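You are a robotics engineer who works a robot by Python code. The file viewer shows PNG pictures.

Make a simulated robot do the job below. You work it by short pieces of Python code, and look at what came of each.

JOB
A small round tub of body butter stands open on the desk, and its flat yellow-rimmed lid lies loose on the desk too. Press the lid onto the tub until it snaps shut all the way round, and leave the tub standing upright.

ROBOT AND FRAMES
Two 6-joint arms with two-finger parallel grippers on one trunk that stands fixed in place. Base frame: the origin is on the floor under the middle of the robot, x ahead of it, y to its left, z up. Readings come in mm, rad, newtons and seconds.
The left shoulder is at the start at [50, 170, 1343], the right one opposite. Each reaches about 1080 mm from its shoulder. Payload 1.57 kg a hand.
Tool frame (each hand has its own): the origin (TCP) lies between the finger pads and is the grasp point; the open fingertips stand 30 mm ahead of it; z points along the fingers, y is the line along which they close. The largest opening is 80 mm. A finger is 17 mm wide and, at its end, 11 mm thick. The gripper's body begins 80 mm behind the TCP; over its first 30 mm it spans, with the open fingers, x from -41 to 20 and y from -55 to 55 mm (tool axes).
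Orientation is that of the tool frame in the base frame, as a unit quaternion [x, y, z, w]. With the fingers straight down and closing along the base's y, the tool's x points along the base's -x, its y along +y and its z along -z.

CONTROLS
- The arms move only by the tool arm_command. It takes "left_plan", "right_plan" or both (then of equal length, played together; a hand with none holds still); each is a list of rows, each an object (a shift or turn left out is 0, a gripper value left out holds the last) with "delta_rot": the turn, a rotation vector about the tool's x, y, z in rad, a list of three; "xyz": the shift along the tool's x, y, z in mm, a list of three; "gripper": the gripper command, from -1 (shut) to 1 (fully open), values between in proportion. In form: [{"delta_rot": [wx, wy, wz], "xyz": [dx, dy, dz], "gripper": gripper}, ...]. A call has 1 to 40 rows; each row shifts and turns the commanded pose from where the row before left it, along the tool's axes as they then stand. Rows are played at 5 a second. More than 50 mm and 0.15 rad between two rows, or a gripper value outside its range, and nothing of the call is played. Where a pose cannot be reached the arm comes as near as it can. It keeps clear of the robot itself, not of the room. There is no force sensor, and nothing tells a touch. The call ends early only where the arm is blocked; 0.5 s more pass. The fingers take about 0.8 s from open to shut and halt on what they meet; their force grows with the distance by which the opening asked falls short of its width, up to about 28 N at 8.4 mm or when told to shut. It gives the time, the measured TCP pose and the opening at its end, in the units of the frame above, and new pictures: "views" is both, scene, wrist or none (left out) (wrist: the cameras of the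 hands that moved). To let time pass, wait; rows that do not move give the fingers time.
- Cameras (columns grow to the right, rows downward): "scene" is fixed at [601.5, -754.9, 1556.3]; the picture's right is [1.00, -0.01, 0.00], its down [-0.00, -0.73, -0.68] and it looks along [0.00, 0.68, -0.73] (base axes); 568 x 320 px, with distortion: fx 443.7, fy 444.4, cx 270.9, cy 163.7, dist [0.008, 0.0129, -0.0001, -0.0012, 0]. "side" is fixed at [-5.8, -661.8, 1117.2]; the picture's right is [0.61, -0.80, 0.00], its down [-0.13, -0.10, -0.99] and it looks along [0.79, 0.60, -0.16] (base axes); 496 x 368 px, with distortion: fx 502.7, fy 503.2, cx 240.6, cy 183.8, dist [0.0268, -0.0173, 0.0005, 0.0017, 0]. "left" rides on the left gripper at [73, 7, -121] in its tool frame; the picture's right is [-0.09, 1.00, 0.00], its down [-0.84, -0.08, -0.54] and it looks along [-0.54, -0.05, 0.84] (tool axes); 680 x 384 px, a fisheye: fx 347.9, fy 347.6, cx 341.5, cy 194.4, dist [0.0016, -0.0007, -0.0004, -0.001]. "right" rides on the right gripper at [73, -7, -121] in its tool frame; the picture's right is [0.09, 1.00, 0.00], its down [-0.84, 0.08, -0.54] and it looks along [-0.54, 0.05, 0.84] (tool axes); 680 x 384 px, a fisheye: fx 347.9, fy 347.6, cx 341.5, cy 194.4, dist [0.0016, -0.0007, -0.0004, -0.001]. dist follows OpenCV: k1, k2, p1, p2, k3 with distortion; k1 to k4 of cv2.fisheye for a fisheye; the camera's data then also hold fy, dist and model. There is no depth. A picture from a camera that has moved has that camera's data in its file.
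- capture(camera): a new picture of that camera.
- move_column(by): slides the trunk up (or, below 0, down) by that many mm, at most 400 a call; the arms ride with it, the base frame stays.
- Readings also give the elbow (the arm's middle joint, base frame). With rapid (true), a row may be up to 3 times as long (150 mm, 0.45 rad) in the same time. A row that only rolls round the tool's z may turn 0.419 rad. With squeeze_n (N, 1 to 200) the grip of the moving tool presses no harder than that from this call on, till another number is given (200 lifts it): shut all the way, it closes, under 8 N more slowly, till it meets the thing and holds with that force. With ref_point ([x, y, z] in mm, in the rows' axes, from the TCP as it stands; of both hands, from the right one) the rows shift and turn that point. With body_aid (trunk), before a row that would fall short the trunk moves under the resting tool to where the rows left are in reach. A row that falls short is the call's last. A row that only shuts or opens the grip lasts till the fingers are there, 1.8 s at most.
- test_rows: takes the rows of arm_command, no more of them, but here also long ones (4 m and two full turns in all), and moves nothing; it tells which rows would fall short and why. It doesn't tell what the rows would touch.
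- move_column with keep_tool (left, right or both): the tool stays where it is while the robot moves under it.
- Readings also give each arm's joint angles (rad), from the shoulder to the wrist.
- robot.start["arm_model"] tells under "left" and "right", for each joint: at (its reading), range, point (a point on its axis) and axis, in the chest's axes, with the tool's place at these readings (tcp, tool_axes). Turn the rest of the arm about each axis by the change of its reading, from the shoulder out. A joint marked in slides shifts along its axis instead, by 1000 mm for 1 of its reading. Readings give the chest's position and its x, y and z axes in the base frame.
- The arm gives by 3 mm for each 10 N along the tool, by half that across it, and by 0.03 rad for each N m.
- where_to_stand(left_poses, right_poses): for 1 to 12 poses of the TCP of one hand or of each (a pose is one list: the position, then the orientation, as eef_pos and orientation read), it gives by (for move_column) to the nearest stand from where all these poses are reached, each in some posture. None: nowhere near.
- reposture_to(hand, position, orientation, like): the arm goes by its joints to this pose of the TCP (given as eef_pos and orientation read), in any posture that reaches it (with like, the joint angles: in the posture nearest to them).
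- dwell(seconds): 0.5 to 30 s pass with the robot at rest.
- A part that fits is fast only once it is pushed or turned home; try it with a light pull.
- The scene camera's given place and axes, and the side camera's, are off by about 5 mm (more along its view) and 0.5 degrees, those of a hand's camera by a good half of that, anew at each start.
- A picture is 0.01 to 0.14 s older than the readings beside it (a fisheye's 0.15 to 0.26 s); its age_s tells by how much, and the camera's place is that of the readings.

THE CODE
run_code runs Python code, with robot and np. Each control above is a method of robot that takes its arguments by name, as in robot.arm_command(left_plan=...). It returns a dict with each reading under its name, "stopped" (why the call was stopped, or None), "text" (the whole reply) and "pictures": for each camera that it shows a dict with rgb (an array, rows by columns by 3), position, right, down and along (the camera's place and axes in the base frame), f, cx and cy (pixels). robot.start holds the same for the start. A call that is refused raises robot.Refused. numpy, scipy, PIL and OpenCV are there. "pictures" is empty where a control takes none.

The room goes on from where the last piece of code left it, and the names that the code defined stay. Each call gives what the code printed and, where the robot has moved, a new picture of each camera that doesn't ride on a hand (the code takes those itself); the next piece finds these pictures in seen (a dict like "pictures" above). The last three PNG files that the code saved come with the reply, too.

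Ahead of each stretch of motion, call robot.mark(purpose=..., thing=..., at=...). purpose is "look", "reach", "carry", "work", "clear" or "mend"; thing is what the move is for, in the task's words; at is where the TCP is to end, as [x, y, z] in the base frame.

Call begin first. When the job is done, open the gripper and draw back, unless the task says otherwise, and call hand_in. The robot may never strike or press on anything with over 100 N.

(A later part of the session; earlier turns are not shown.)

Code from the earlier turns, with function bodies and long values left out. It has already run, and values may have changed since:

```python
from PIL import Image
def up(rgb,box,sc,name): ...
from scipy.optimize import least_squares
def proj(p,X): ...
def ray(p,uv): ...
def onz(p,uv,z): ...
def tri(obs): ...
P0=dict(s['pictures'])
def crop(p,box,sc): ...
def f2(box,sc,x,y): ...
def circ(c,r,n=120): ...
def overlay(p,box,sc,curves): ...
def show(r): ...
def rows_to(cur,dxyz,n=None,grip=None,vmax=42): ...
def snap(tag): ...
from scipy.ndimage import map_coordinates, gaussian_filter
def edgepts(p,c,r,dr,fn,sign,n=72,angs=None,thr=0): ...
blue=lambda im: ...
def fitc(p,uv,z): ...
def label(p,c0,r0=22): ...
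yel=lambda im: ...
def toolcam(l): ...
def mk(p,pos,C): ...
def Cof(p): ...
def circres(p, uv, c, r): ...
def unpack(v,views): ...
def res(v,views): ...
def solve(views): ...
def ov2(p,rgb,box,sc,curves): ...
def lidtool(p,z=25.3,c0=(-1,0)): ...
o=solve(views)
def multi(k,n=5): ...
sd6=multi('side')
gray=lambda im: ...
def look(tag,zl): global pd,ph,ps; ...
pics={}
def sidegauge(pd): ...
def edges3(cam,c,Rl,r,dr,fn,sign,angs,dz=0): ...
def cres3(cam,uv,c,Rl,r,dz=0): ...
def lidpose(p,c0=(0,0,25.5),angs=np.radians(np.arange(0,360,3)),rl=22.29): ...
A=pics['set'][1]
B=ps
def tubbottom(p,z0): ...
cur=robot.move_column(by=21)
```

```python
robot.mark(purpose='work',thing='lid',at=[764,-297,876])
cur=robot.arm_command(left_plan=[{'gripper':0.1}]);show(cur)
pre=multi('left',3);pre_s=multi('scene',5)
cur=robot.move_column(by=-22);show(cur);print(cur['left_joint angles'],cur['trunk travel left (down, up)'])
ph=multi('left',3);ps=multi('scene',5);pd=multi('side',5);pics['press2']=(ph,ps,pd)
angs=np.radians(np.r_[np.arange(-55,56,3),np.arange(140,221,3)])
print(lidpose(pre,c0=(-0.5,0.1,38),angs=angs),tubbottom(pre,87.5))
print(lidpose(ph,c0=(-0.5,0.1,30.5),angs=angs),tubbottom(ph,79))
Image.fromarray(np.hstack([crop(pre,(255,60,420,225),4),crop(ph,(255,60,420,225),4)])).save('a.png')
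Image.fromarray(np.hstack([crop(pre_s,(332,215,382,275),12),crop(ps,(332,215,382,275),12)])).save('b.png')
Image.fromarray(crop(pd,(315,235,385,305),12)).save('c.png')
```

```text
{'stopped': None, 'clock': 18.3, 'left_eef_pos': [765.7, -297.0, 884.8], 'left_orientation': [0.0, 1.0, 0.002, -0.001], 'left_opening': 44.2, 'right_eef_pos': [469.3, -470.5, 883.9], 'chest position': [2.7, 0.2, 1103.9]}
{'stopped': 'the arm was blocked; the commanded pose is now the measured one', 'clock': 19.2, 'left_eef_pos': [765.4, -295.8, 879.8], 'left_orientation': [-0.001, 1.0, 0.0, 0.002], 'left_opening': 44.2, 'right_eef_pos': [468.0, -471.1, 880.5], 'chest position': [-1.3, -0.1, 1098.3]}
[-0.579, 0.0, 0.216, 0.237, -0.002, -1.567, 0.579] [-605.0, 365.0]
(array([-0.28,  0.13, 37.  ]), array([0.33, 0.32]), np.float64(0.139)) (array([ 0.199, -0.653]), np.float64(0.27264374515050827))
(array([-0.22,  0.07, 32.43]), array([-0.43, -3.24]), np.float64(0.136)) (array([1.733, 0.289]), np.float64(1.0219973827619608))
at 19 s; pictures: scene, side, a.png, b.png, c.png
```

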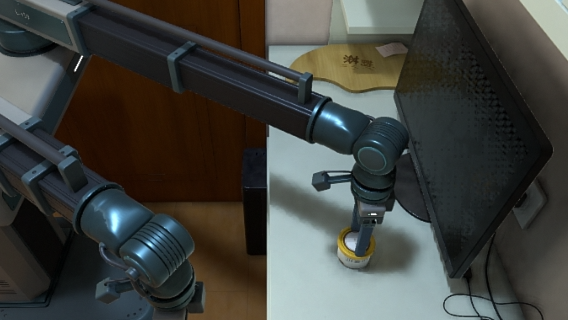

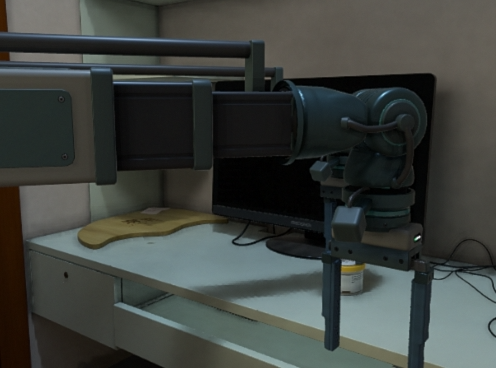

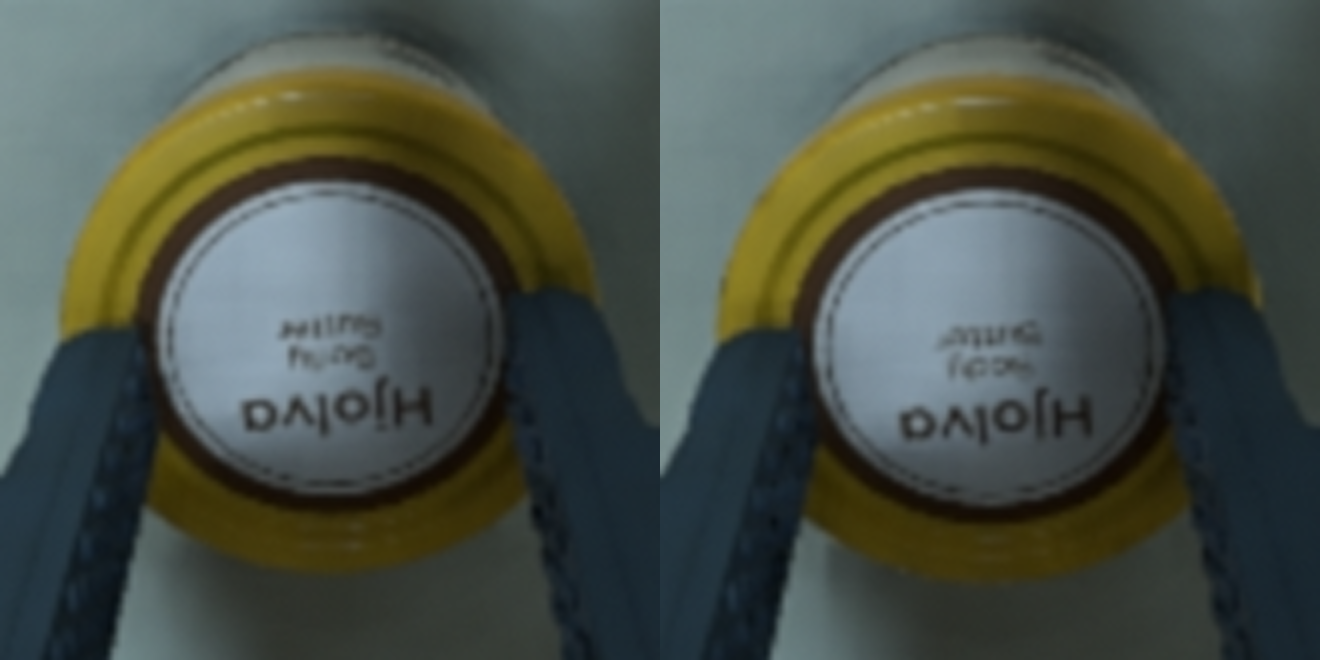

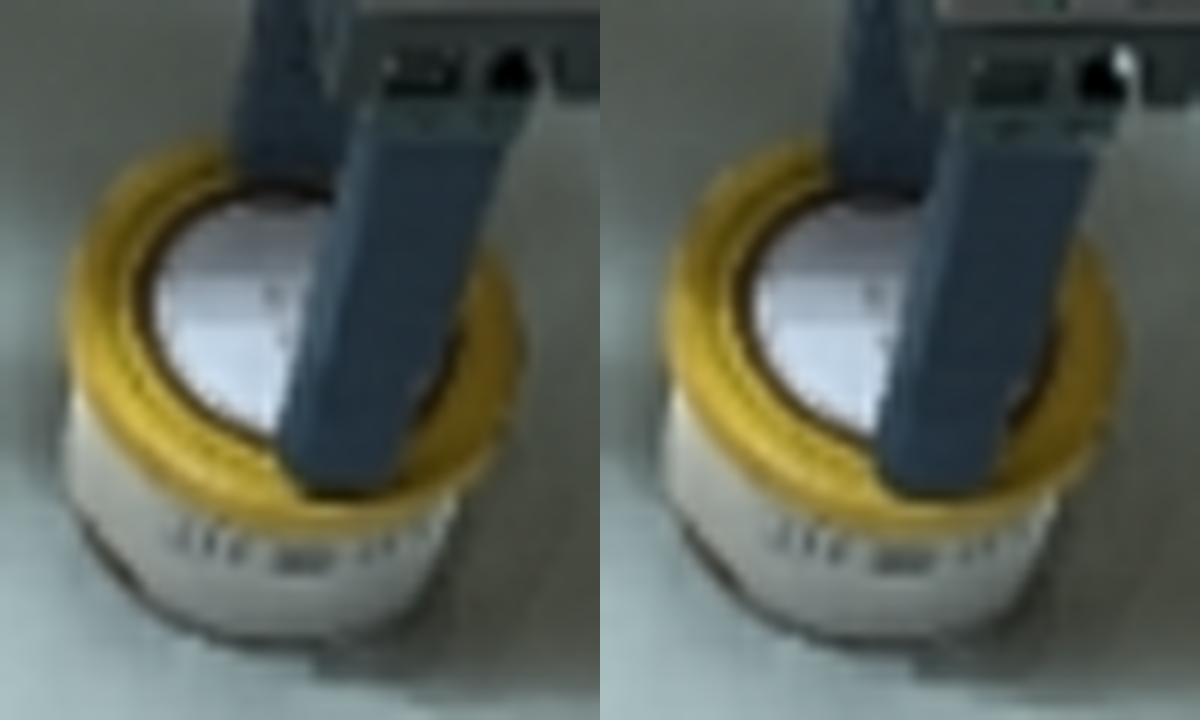

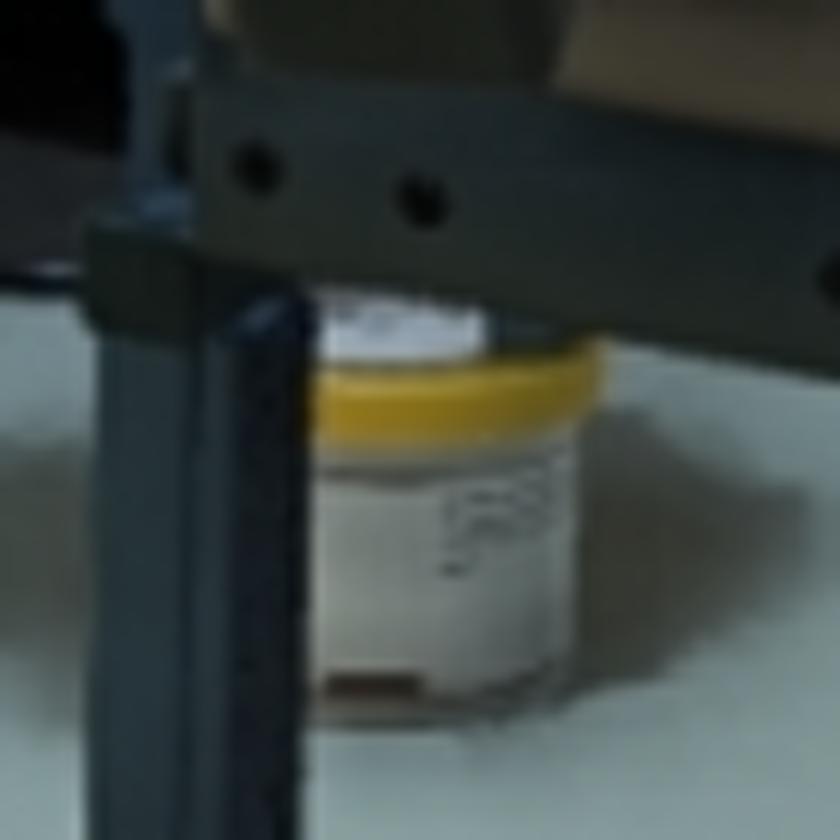

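```python
print(cur['text'])
ph=multi('left',8);ps=multi('scene',10);pd=multi('side',10);pics['press2']=(ph,ps,pd)
for k in ('set','released','press2'): print(k,[b for a,b in sidegauge(pics[k][2])])
def scenelid(ps,angs,z0=846.8):
    camS=dict(o['scene']);camS['rgb']=ps['rgb']
    c=np.array([764.1,-296.7,z0])
    U=edgepts(camS,c,22.2,2.5,blue,-1,angs=np.radians(angs))
    return U
A=np.arange(100,250,10)
U0=scenelid(pre_s,A);U1=scenelid(ps,A);print(np.round(U1-U0,2).T)
# sub-pixel shifts of lid patches in the scene picture
def shift(a,b,box):
    x0,y0,x1,y1=box
    a=a['rgb'].astype(float);b=b['rgb'].astype(float)
    yy,xx=np.mgrid[y0:y1,x0:x1]
    def f(v):
        return np.concatenate([(map_coordinates(b[...,c],[yy+v[1],xx+v[0]],order=3)*v[2]-a[y0:y1,x0:x1,c]).ravel() for c in range(3)])
    r=least_squares(f,[0,0,1.]);return r.x.round(2),np.std(r.fun).round(1)
for n,box in (('left',(335,232,345,250)),('lower-left',(338,248,352,260)),('right',(371,236,379,254)),('tub base',(338,260,362,271))):
    print(n,shift(pre_s,ps,box))
Image.fromarray(np.hstack([crop(pics['released'][2],(338,252,372,298),18),crop(pd,(338,252,372,298),18)])).save('c.png')
Image.fromarray(np.vstack([pre['rgb'],ph['rgb']])).save('a.png')
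Image.fromarray(crop(ph,(260,60,420,215),6)).save('b.png')
```

```text
clock: 19.2
left_eef_pos: [765.4, -295.8, 879.8]
left_orientation: [-0.001, 1.0, 0.0, 0.002]
left_opening: 44.2
left_joint angles: [-0.579, 0.0, 0.216, 0.237, -0.002, -1.567, 0.579]
left_elbow: [683.7, -242.8, 1101.4]
right_eef_pos: [468.0, -471.1, 880.5]
right_orientation: [0.0, 1.0, -0.002, 0.0]
right_opening: 79.9
right_joint angles: [0.621, 0.0, 0.058, 0.058, -0.002, -1.571, -0.621]
right_elbow: [386.5, -412.6, 1101.7]
trunk travel left (down, up): [-605.0, 365.0]
chest position: [-1.3, -0.1, 1098.3]
chest axes: [[1.0, 0.0, 0.0011], [0.0, 1.0, 0.0002], [-0.0011, -0.0002, 1.0]]
stopped: the arm was blocked; the commanded pose is now the measured one
set [np.float64(271.65), np.float64(271.8), np.float64(271.7), np.float64(271.65), np.float64(271.45)]
released [np.float64(271.45), np.float64(271.45), np.float64(271.45), np.float64(271.3), np.float64(270.8)]
press2 [np.float64(271.45), np.float64(271.45), np.float64(271.45), np.float64(271.35), np.float64(270.85)]
[[ 0.01  0.    0.    0.03  0.04  0.    0.   -0.04 -0.04 -0.04 -0.04 -0.04
  -0.03 -0.02 -0.02]
 [ 0.04  0.    0.    0.03  0.02  0.    0.   -0.01  0.    0.01  0.01  0.02
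   0.03  0.03  0.03]]
left (array([-0.03, -0.03,  0.99]), np.float64(4.7))
lower-left (array([-0.03,  0.03,  1.  ]), np.float64(2.8))
right (array([-0.08, -0.08,  0.98]), np.float64(2.9))
tub base (array([-0.01,  0.02,  1.  ]), np.float64(1.6))
at 19 s; pictures: c.png, a.png, b.png
```

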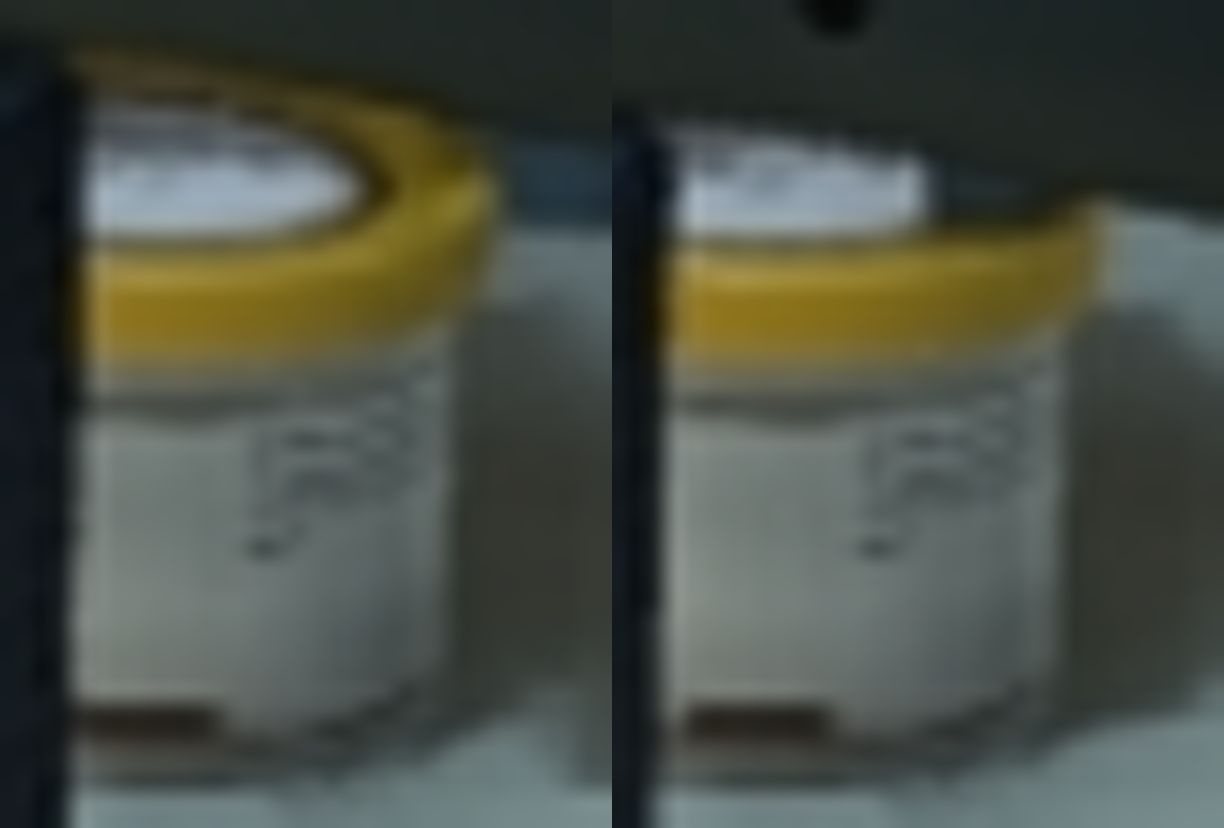

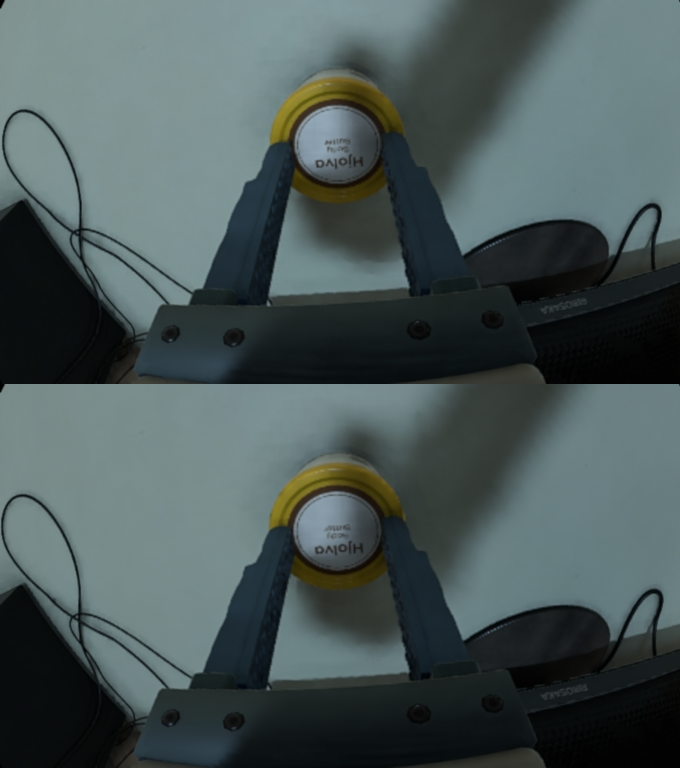

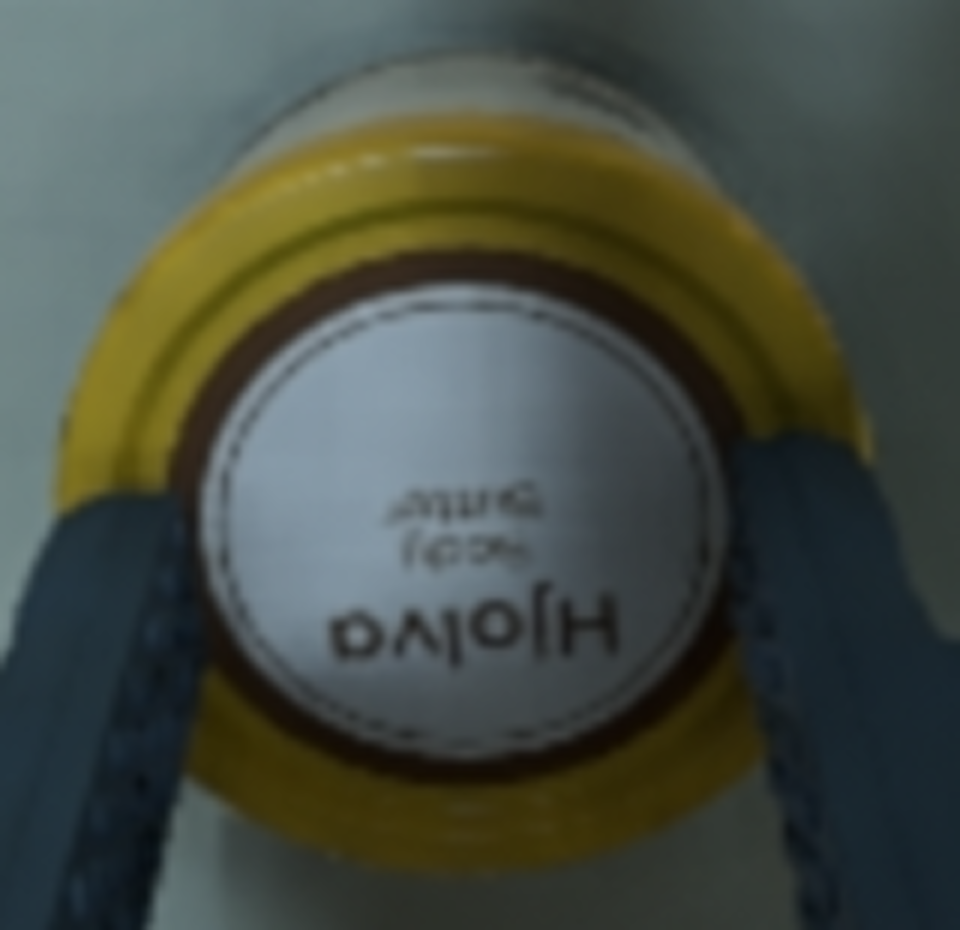

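```python
angs=np.radians(np.r_[np.arange(-80,81,2),np.arange(112,249,2)])
print('released',lidpose(pics['released'][0],c0=(-0.5,0.1,38),angs=angs))
print('pre',lidpose(pre,c0=(-0.5,0.1,38),angs=angs))
print('now',lidpose(ph,c0=(-0.5,0.1,34),angs=angs))
print('now',lidpose(ph,c0=(0.5,0.1,34.5)))
for k in ('set','press1','press2'):
    print(k)
    for n,box in (('left',(335,232,345,250)),('lower-left',(338,248,352,260)),('top',(341,227,352,236)),('tub base',(338,260,358,271))):
        print('  ',n,shift(pics['released'][1],pics[k][1],box))
print('tub vs start',shift(P0['scene'],ps,(338,260,358,271)),shift(sd6,pd,(344,276,364,297)))
# lid profile from the side camera when held in the air, and on the tub
Image.fromarray(np.hstack([crop(sd6,(340,222,372,298),12),crop(pics['near'][2],(340,222,372,298),12),crop(pics['released'][2],(340,222,372,298),12)])).save('c.png')
```

```text
released (array([-0.49,  0.1 , 38.09]), array([0.27, 0.  ]), np.float64(0.139))
pre (array([-0.45,  0.1 , 37.42]), array([ 0.29, -0.1 ]), np.float64(0.129))
now (array([-0.7 , -0.06, 35.04]), array([0.07, 0.09]), np.float64(0.133))
now (array([-0.67, -0.05, 34.97]), array([0.1 , 0.19]), np.float64(0.133))
set
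   left (array([-0.11,  0.28,  1.  ]), np.float64(6.0))
   lower-left (array([-0.07,  0.15,  1.  ]), np.float64(5.8))
   top (array([-0.21,  0.11,  1.01]), np.float64(3.7))
   tub base (array([-0.15, -0.06,  1.01]), np.float64(8.6))
press1
   left (array([-0.16,  0.14,  1.01]), np.float64(8.0))
   lower-left (array([-0.12,  0.12,  1.01]), np.float64(6.5))
   top (array([-0.22,  0.08,  1.05]), np.float64(3.1))
   tub base (array([-0.34, -0.2 ,  1.03]), np.float64(12.1))
press2
   left (array([-0.03,  0.01,  1.  ]), np.float64(4.0))
   lower-left (array([-0.02,  0.07,  1.01]), np.float64(4.7))
   top (array([-0.39,  0.31,  1.04]), np.float64(7.0))
   tub base (array([0.01, 0.05, 0.98]), np.float64(6.2))
tub vs start (array([-0.06,  0.01,  1.03]), np.float64(5.5)) (array([-0.07,  0.08,  1.05]), np.float64(5.6))
at 19 s; pictures: c.png
```

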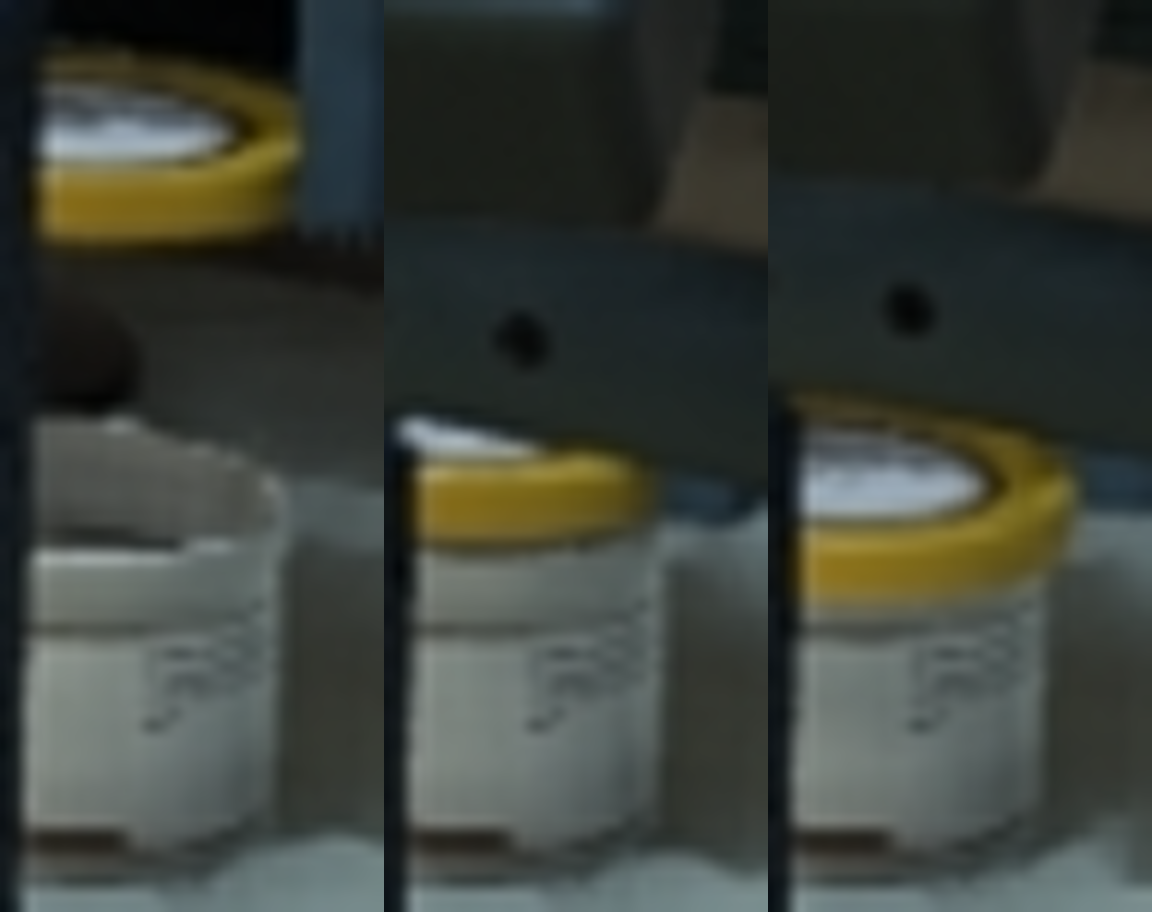

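```python
def tips(zt,c=(764.0,-296.7),g=22.1):
    out=[]
    for sgn in (-1,1):
        P=[(c[0]+x,c[1]+sgn*y,zt) for x,y in ((-8.5,g),(8.5,g),(8.5,g+11),(-8.5,g+11),(-8.5,g))]
        for a,b in zip(P[:-1],P[1:]): out+=list(np.linspace(a,b,8))
    return np.array(out)
cv=[(tips(852),(255,0,0)),(tips(848),(0,255,0))]
Image.fromarray(np.hstack([ov2(o['side'],pd['rgb'],(340,252,372,278),22,cv),ov2(o['side'],pd['rgb'],(340,252,372,278),22,[])])).save('a.png')
Image.fromarray(np.hstack([ov2(o['scene'],ps['rgb'],(345,222,375,262),20,cv),ov2(o['scene'],pre_s['rgb'],(345,222,375,262),20,[(tips(855,c=(764.5,-296.7)),(255,0,0))])])).save('b.png')
```

```text
at 19 s; pictures: a.png, b.png
```

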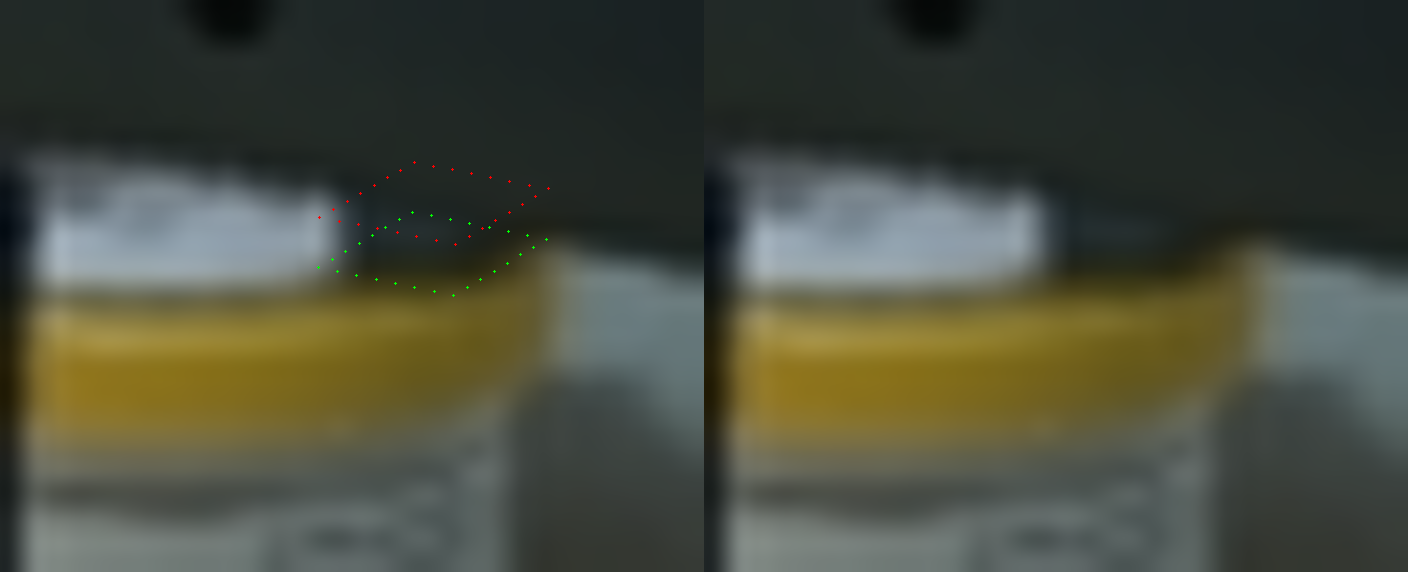

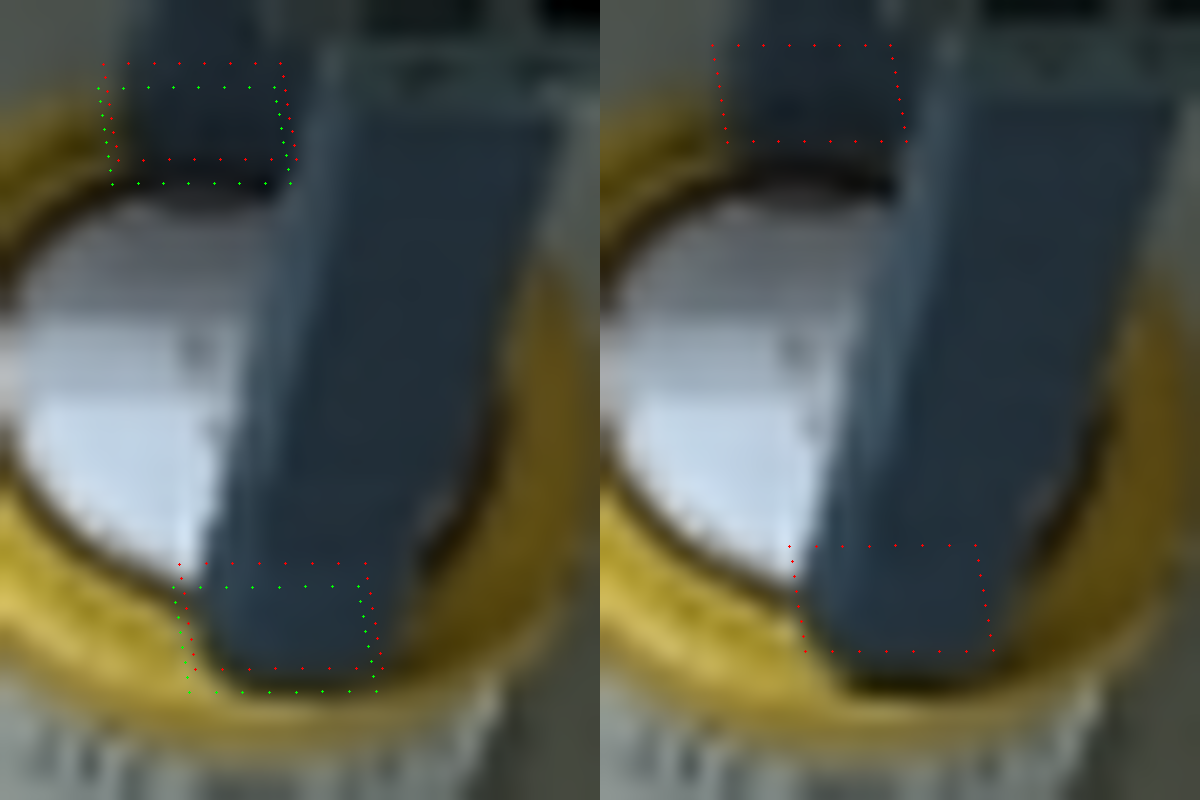

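```python
def shift2(a,b,box,init=(0,0)):
    x0,y0,x1,y1=box
    a=gaussian_filter(a['rgb'].astype(float),(.6,.6,0));b=gaussian_filter(b['rgb'].astype(float),(.6,.6,0))
    yy,xx=np.mgrid[y0:y1,x0:x1]
    def f(v):
        return np.concatenate([(map_coordinates(b[...,c],[yy+v[1],xx+v[0]],order=1)*v[2]-a[y0:y1,x0:x1,c]).ravel() for c in range(3)])
    r=least_squares(f,[*init,1.],loss='soft_l1',f_scale=4);return r.x[:2].round(2),np.std(r.fun).round(1)
ref=pics['near'][1]
S={'set':(pics['set'][1],-11),'press1':(pics['press1'][1],-19),'released':(pics['released'][1],2),'pre':(pre_s,2),'now':(ps,-3)}
parts={'wrist':((358,143,390,175),(765,-340,1100)),'cam':((314,172,332,192),(690,-290,1010)),'body':((360,198,388,216),(765,-340,965)),'arm':((290,92,320,125),(660,-230,1110))}
for n,(box,X) in parts.items():
    J=proj(o['scene'],np.array(X)+[0,0,1])[0]-proj(o['scene'],X)[0]
    print(n,'px per mm z',J.round(3))
    for k,(p,dz) in S.items():
        sft,sd_=shift2(ref,p,box,init=J*dz)
        print('   ',k,dz,sft,sd_,'dz',round(sft[1]/J[1],1),'dx px',round(sft[0]-J[0]*sft[1]/J[1],2))
Image.fromarray(np.hstack([crop(pics['press1'][1],(280,80,410,280),4),crop(ps,(280,80,410,280),4)])).save('a.png')
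```

```text
wrist px per mm z [ 0.14  -0.486]
    set -11 [-1.44  4.72] 2.9 dz -9.7 dx px -0.08
    press1 -19 [-3.01  7.74] 3.8 dz -15.9 dx px -0.78
    released 2 [-0.1  -1.45] 2.2 dz 3.0 dx px -0.52
    pre 2 [ 0.05 -1.18] 1.9 dz 2.4 dx px -0.29
    now -3 [-1.94 -0.29] 2.1 dz 0.6 dx px -2.02
cam px per mm z [ 0.056 -0.403]
    set -11 [-0.77  3.87] 6.5 dz -9.6 dx px -0.24
    press1 -19 [-1.69  6.43] 9.9 dz -16.0 dx px -0.8
    released 2 [-0.1  -0.99] 3.1 dz 2.5 dx px -0.24
    pre 2 [-0.04 -0.87] 2.2 dz 2.2 dx px -0.16
    now -3 [-1.11  0.12] 3.0 dz -0.3 dx px -1.09
body px per mm z [ 0.104 -0.361]
    set -11 [-1.3   3.61] 7.9 dz -10.0 dx px -0.26
    press1 -19 [-2.4   5.94] 7.3 dz -16.5 dx px -0.69
    released 2 [ 0.17 -0.92] 8.8 dz 2.6 dx px -0.09
    pre 2 [ 0.12 -0.82] 5.1 dz 2.3 dx px -0.12
    now -3 [-1.1  -0.13] 10.2 dz 0.4 dx px -1.14
arm px per mm z [ 0.04 -0.5 ]
    set -11 [-0.61  4.88] 2.9 dz -9.8 dx px -0.22
    press1 -19 [-1.79  8.03] 3.6 dz -16.1 dx px -1.15
    released 2 [-0.23 -1.45] 3.6 dz 2.9 dx px -0.35
    pre 2 [-0.08 -1.19] 3.0 dz 2.4 dx px -0.18
    now -3 [-1.78 -0.12] 3.0 dz 0.2 dx px -1.79
at 19 s; pictures: a.png
```

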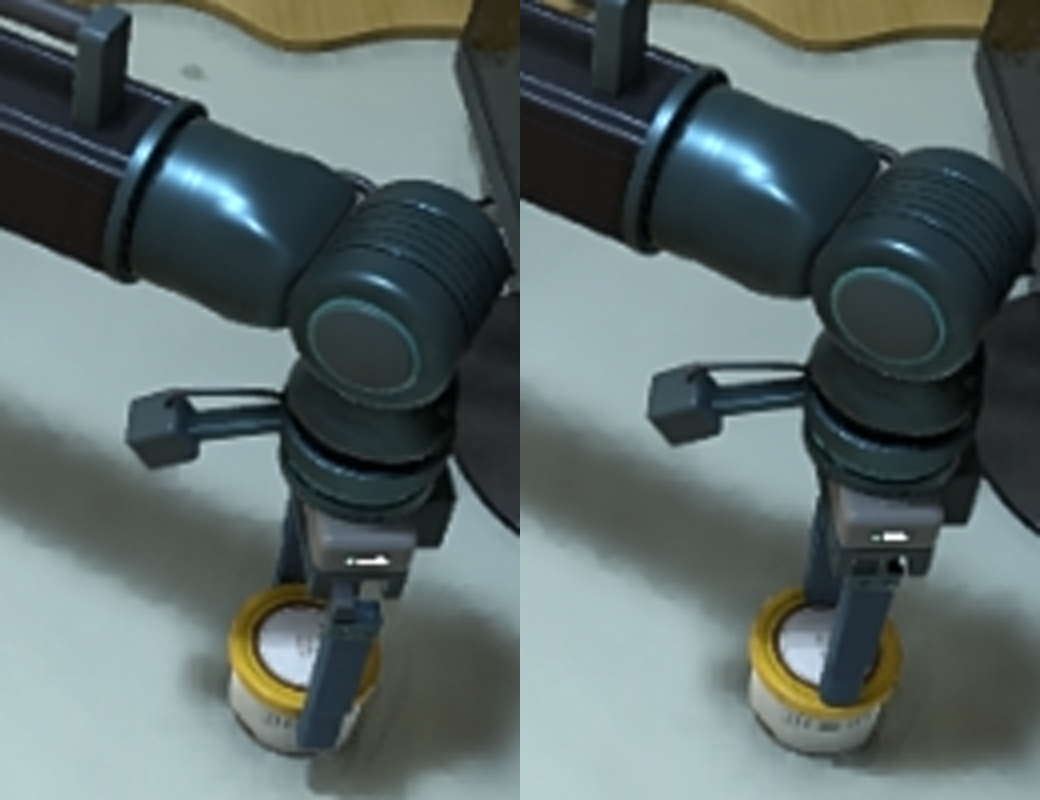

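```python
robot.mark(purpose='clear',thing='lid',at=[764,-297,885])
cur=robot.move_column(by=6);print(cur['text'])
ph=multi('left',5);ps=multi('scene',8);pd=multi('side',8);pics['unloaded']=(ph,ps,pd)
print(lidpose(ph,c0=(-0.5,0.1,38),angs=angs))
print([b for a,b in sidegauge(pd)])
for n,box in (('left',(335,232,345,250)),('lower-left',(338,248,352,260)),('right',(371,236,379,254)),('tub base',(338,260,362,271))):
    print(n,shift(pre_s,ps,box),shift(pics['press2'][1],ps,box))
for n,(box,X) in parts.items():
    J=proj(o['scene'],np.array(X)+[0,0,1])[0]-proj(o['scene'],X)[0]
    sft,sd_=shift2(ref,ps,box,init=J*3)
    print('   ',n,sft,sd_,'dz',round(sft[1]/J[1],1),'dx px',round(sft[0]-J[0]*sft[1]/J[1],2))
Image.fromarray(np.hstack([crop(pics['press2'][2],(338,252,372,298),18),crop(pd,(338,252,372,298),18)])).save('c.png')
Image.fromarray(crop(ph,(260,60,420,215),6)).save('b.png')
```

```text
clock: 19.9
left_eef_pos: [765.2, -297.2, 883.5]
left_orientation: [0.0, 1.0, 0.0, 0.001]
left_opening: 44.2
left_joint angles: [-0.578, 0.0, 0.216, 0.237, -0.002, -1.567, 0.579]
left_elbow: [679.9, -244.2, 1105.9]
right_eef_pos: [470.0, -471.7, 883.6]
right_orientation: [0.0, 1.0, -0.001, -0.001]
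right_opening: 79.9
right_joint angles: [0.621, 0.0, 0.058, 0.058, -0.002, -1.571, -0.621]
right_elbow: [386.4, -411.3, 1105.8]
trunk travel left (down, up): [-611.0, 359.0]
chest position: [1.7, -2.0, 1104.5]
chest axes: [[1.0, 0.0, -0.0012], [0.0, 1.0, 0.0011], [0.0012, -0.0011, 1.0]]
(array([ 0.61,  0.59, 35.85]), array([0.12, 0.01]), np.float64(0.117))
[np.float64(271.4), np.float64(271.45), np.float64(271.45), np.float64(271.3), np.float64(270.75)]
left (array([0.2 , 0.05, 1.  ]), np.float64(6.0)) (array([0.22, 0.09, 1.  ]), np.float64(7.3))
lower-left (array([0.11, 0.03, 0.99]), np.float64(3.6)) (array([ 0.13, -0.01,  0.99]), np.float64(4.2))
right (array([0.44, 0.32, 0.99]), np.float64(4.8)) (array([0.52, 0.48, 1.01]), np.float64(6.0))
tub base (array([0.16, 0.06, 1.  ]), np.float64(4.4)) (array([0.17, 0.04, 1.  ]), np.float64(4.1))
    wrist [ 0.78 -1.24] 2.3 dz 2.6 dx px 0.42
    cam [ 0.79 -0.71] 4.0 dz 1.8 dx px 0.69
    body [ 1.05 -0.75] 5.8 dz 2.1 dx px 0.83
    arm [ 0.54 -1.27] 3.4 dz 2.5 dx px 0.44
at 20 s; pictures: scene, side, c.png, b.png
```

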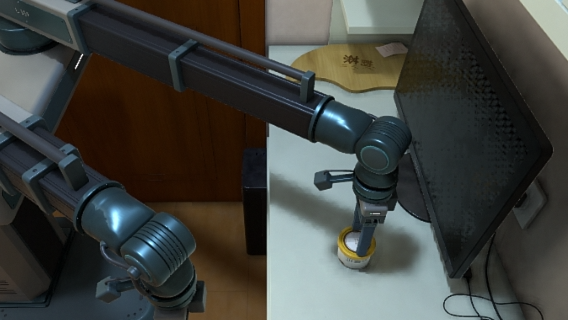

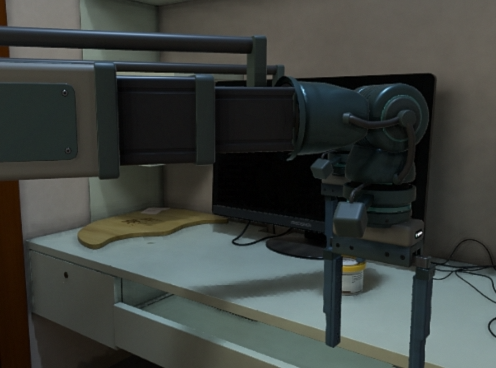

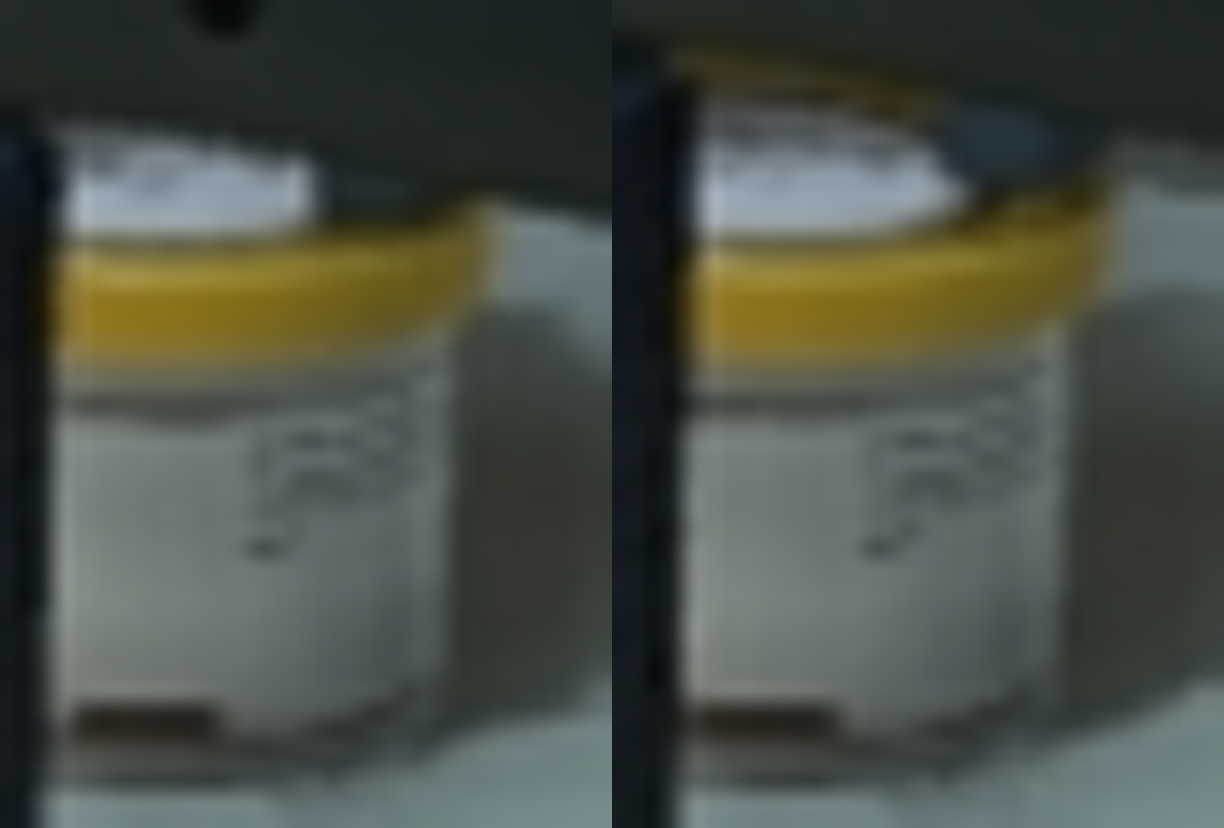

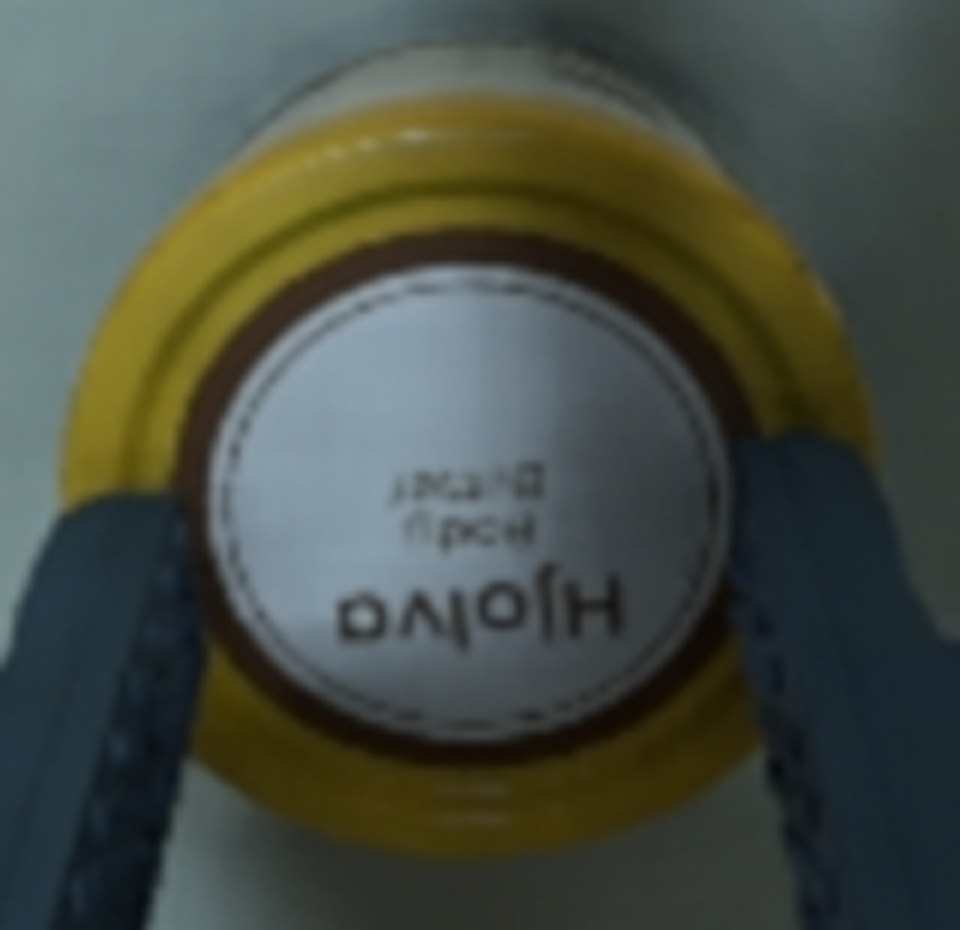

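```python
robot.mark(purpose='reach',thing='lid',at=[765,-297,872])
cur=robot.arm_command(left_plan=[{'gripper':1.0}]);show(cur)
cur=robot.move_column(by=-13);show(cur)
assert cur['stopped'] is None
pg=multi('left',2);print(lidpose(pg,c0=(0.5,0.5,25)))
cur=robot.arm_command(left_plan=[{'gripper':0.66}]);show(cur)
g_s=multi('scene',5);g_d=multi('side',5);g_h=multi('left',2);print(lidpose(g_h,c0=(0.5,0,25)))
robot.mark(purpose='work',thing='lid (light pull to try it)',at=[765,-297,878])
cur=robot.move_column(by=6);show(cur)
ph=multi('left',3);ps=multi('scene',5);pd=multi('side',5);pics['pull']=(ph,ps,pd)
print(lidpose(ph,c0=(0.5,0,25)))
print('tub shift side',shift2(g_d,pd,(348,276,363,292),init=(0,-1.5)),'scene',shift2(g_s,ps,(338,259,354,268),init=(0,-1)))
Image.fromarray(np.hstack([crop(g_d,(338,252,372,300),18),crop(pd,(338,252,372,300),18)])).save('c.png')
Image.fromarray(np.hstack([crop(g_s,(332,215,382,275),12),crop(ps,(332,215,382,275),12)])).save('b.png')
Image.fromarray(np.hstack([crop(g_h,(255,60,420,225),4),crop(ph,(255,60,420,225),4)])).save('a.png')
```

```text
{'stopped': None, 'clock': 21.0, 'left_eef_pos': [765.1, -297.1, 883.6], 'left_orientation': [0.0, 1.0, 0.001, 0.001], 'left_opening': 80.1, 'right_eef_pos': [470.1, -470.1, 884.5], 'chest position': [1.8, -2.1, 1104.8]}
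{'stopped': None, 'clock': 21.9, 'left_eef_pos': [765.7, -297.6, 870.9], 'left_orientation': [0.0, 1.0, 0.001, 0.001], 'left_opening': 80.1, 'right_eef_pos': [468.8, -472.1, 870.6], 'chest position': [1.5, -0.3, 1092.3]}
(array([ 0.85,  0.59, 24.53]), array([0.14, 0.06]), np.float64(0.107))
{'stopped': None, 'clock': 22.9, 'left_eef_pos': [765.6, -297.4, 870.8], 'left_orientation': [0.0, 1.0, 0.001, 0.0], 'left_opening': 71.4, 'right_eef_pos': [468.8, -472.1, 870.6], 'chest position': [1.5, -0.3, 1092.4]}
(array([ 0.15, -0.24, 25.09]), array([0.24, 0.34]), np.float64(0.152))
{'stopped': None, 'clock': 23.7, 'left_eef_pos': [766.5, -297.2, 876.1], 'left_orientation': [0.0, 1.0, 0.001, 0.0], 'left_opening': 71.4, 'right_eef_pos': [468.6, -472.1, 877.0], 'chest position': [1.9, -1.2, 1098.1]}
(array([ 0.16, -0.22, 25.06]), array([0.16, 0.38]), np.float64(0.154))
tub shift side (array([ 0.35, -1.97]), np.float64(6.5)) scene (array([ 0.81, -0.56]), np.float64(6.9))
at 24 s; pictures: scene, side, c.png, b.png, a.png
```

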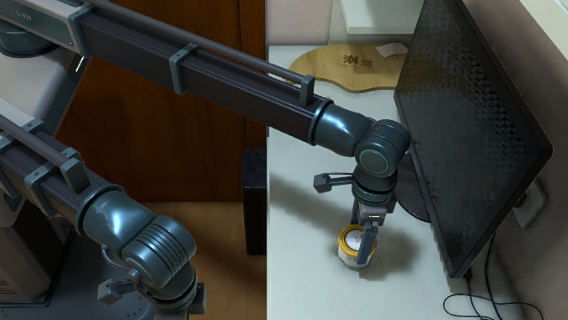

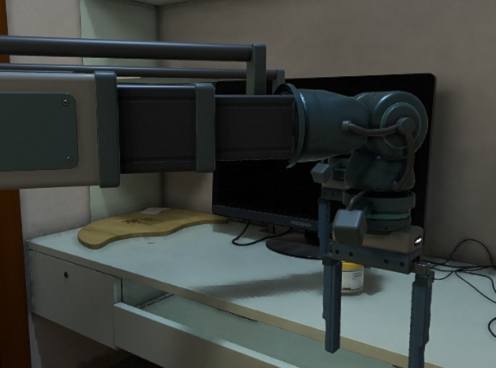

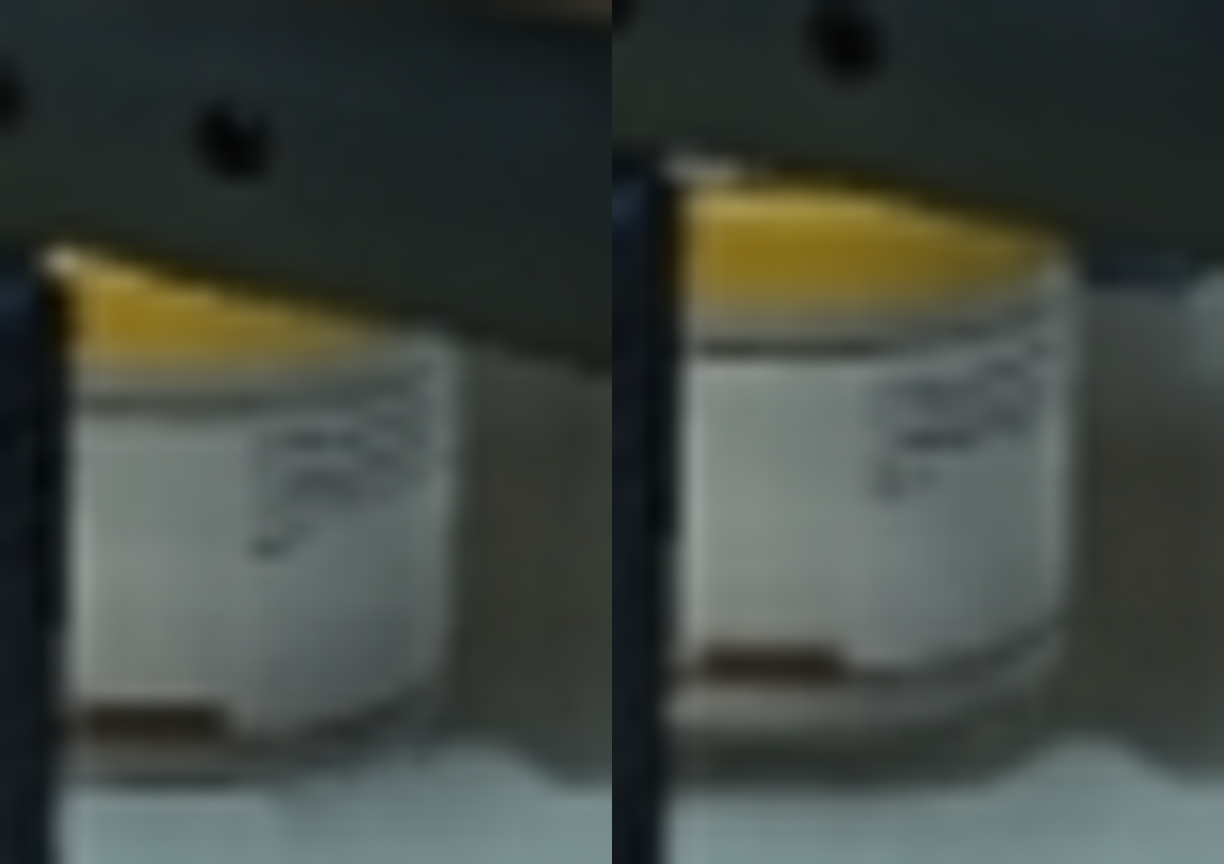

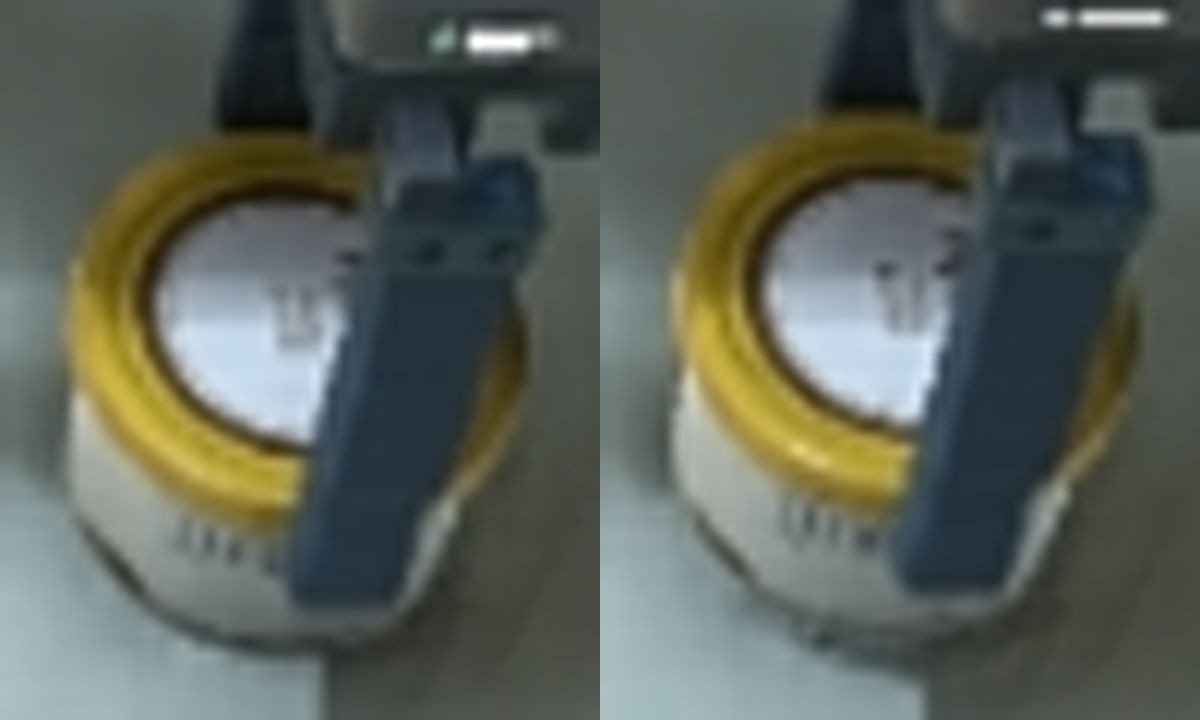

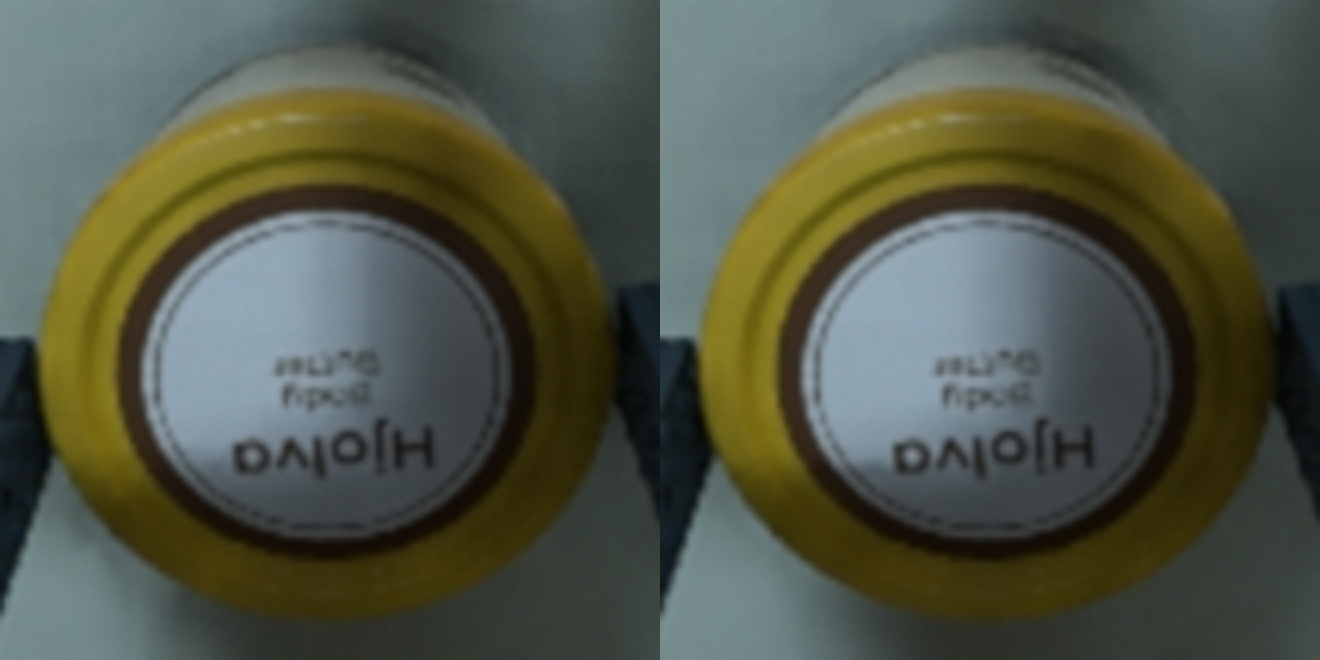

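```python
robot.mark(purpose='carry',thing='tub',at=[765,-297,871])
cur=robot.move_column(by=-6);show(cur)
dn=multi('side',3);print('back down',shift2(g_d,dn,(343,286,358,297)))
robot.mark(purpose='clear',thing='tub',at=[765,-297,1051])
cur=robot.arm_command(left_plan=[{'gripper':1.0}]);show(cur)
assert cur['left_opening']>78
cur=robot.move_column(by=180);show(cur)
ph=multi('left',3);ps=multi('scene',6);pd=multi('side',6)
Image.fromarray(np.hstack([crop(P0['side'],(318,248,372,302),12),crop(pd,(318,248,372,302),12)])).save('c.png')
Image.fromarray(np.hstack([crop(P0['scene'],(330,215,385,275),11),crop(ps,(330,215,385,275),11)])).save('b.png')
Image.fromarray(ph['rgb']).save('a.png')
```

```text
{'stopped': None, 'clock': 24.4, 'left_eef_pos': [764.6, -297.5, 871.0], 'left_orientation': [0.0, 1.0, 0.001, 0.0], 'left_opening': 71.4, 'right_eef_pos': [468.6, -469.2, 872.0], 'chest position': [1.2, -1.9, 1092.6]}
back down (array([0.21, 0.05]), np.float64(1.6))
{'stopped': None, 'clock': 25.3, 'left_eef_pos': [764.6, -297.4, 871.2], 'left_orientation': [0.0, 1.0, 0.001, 0.0], 'left_opening': 79.9, 'right_eef_pos': [468.6, -469.2, 872.2], 'chest position': [1.2, -1.9, 1092.9]}
{'stopped': None, 'clock': 27.6, 'left_eef_pos': [765.8, -297.4, 1051.5], 'left_orientation': [0.0, 1.0, 0.001, 0.0], 'left_opening': 79.9, 'right_eef_pos': [468.6, -471.7, 1052.1], 'chest position': [0.7, -1.5, 1273.4]}
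at 28 s; pictures: scene, side, c.png, b.png, a.png
```

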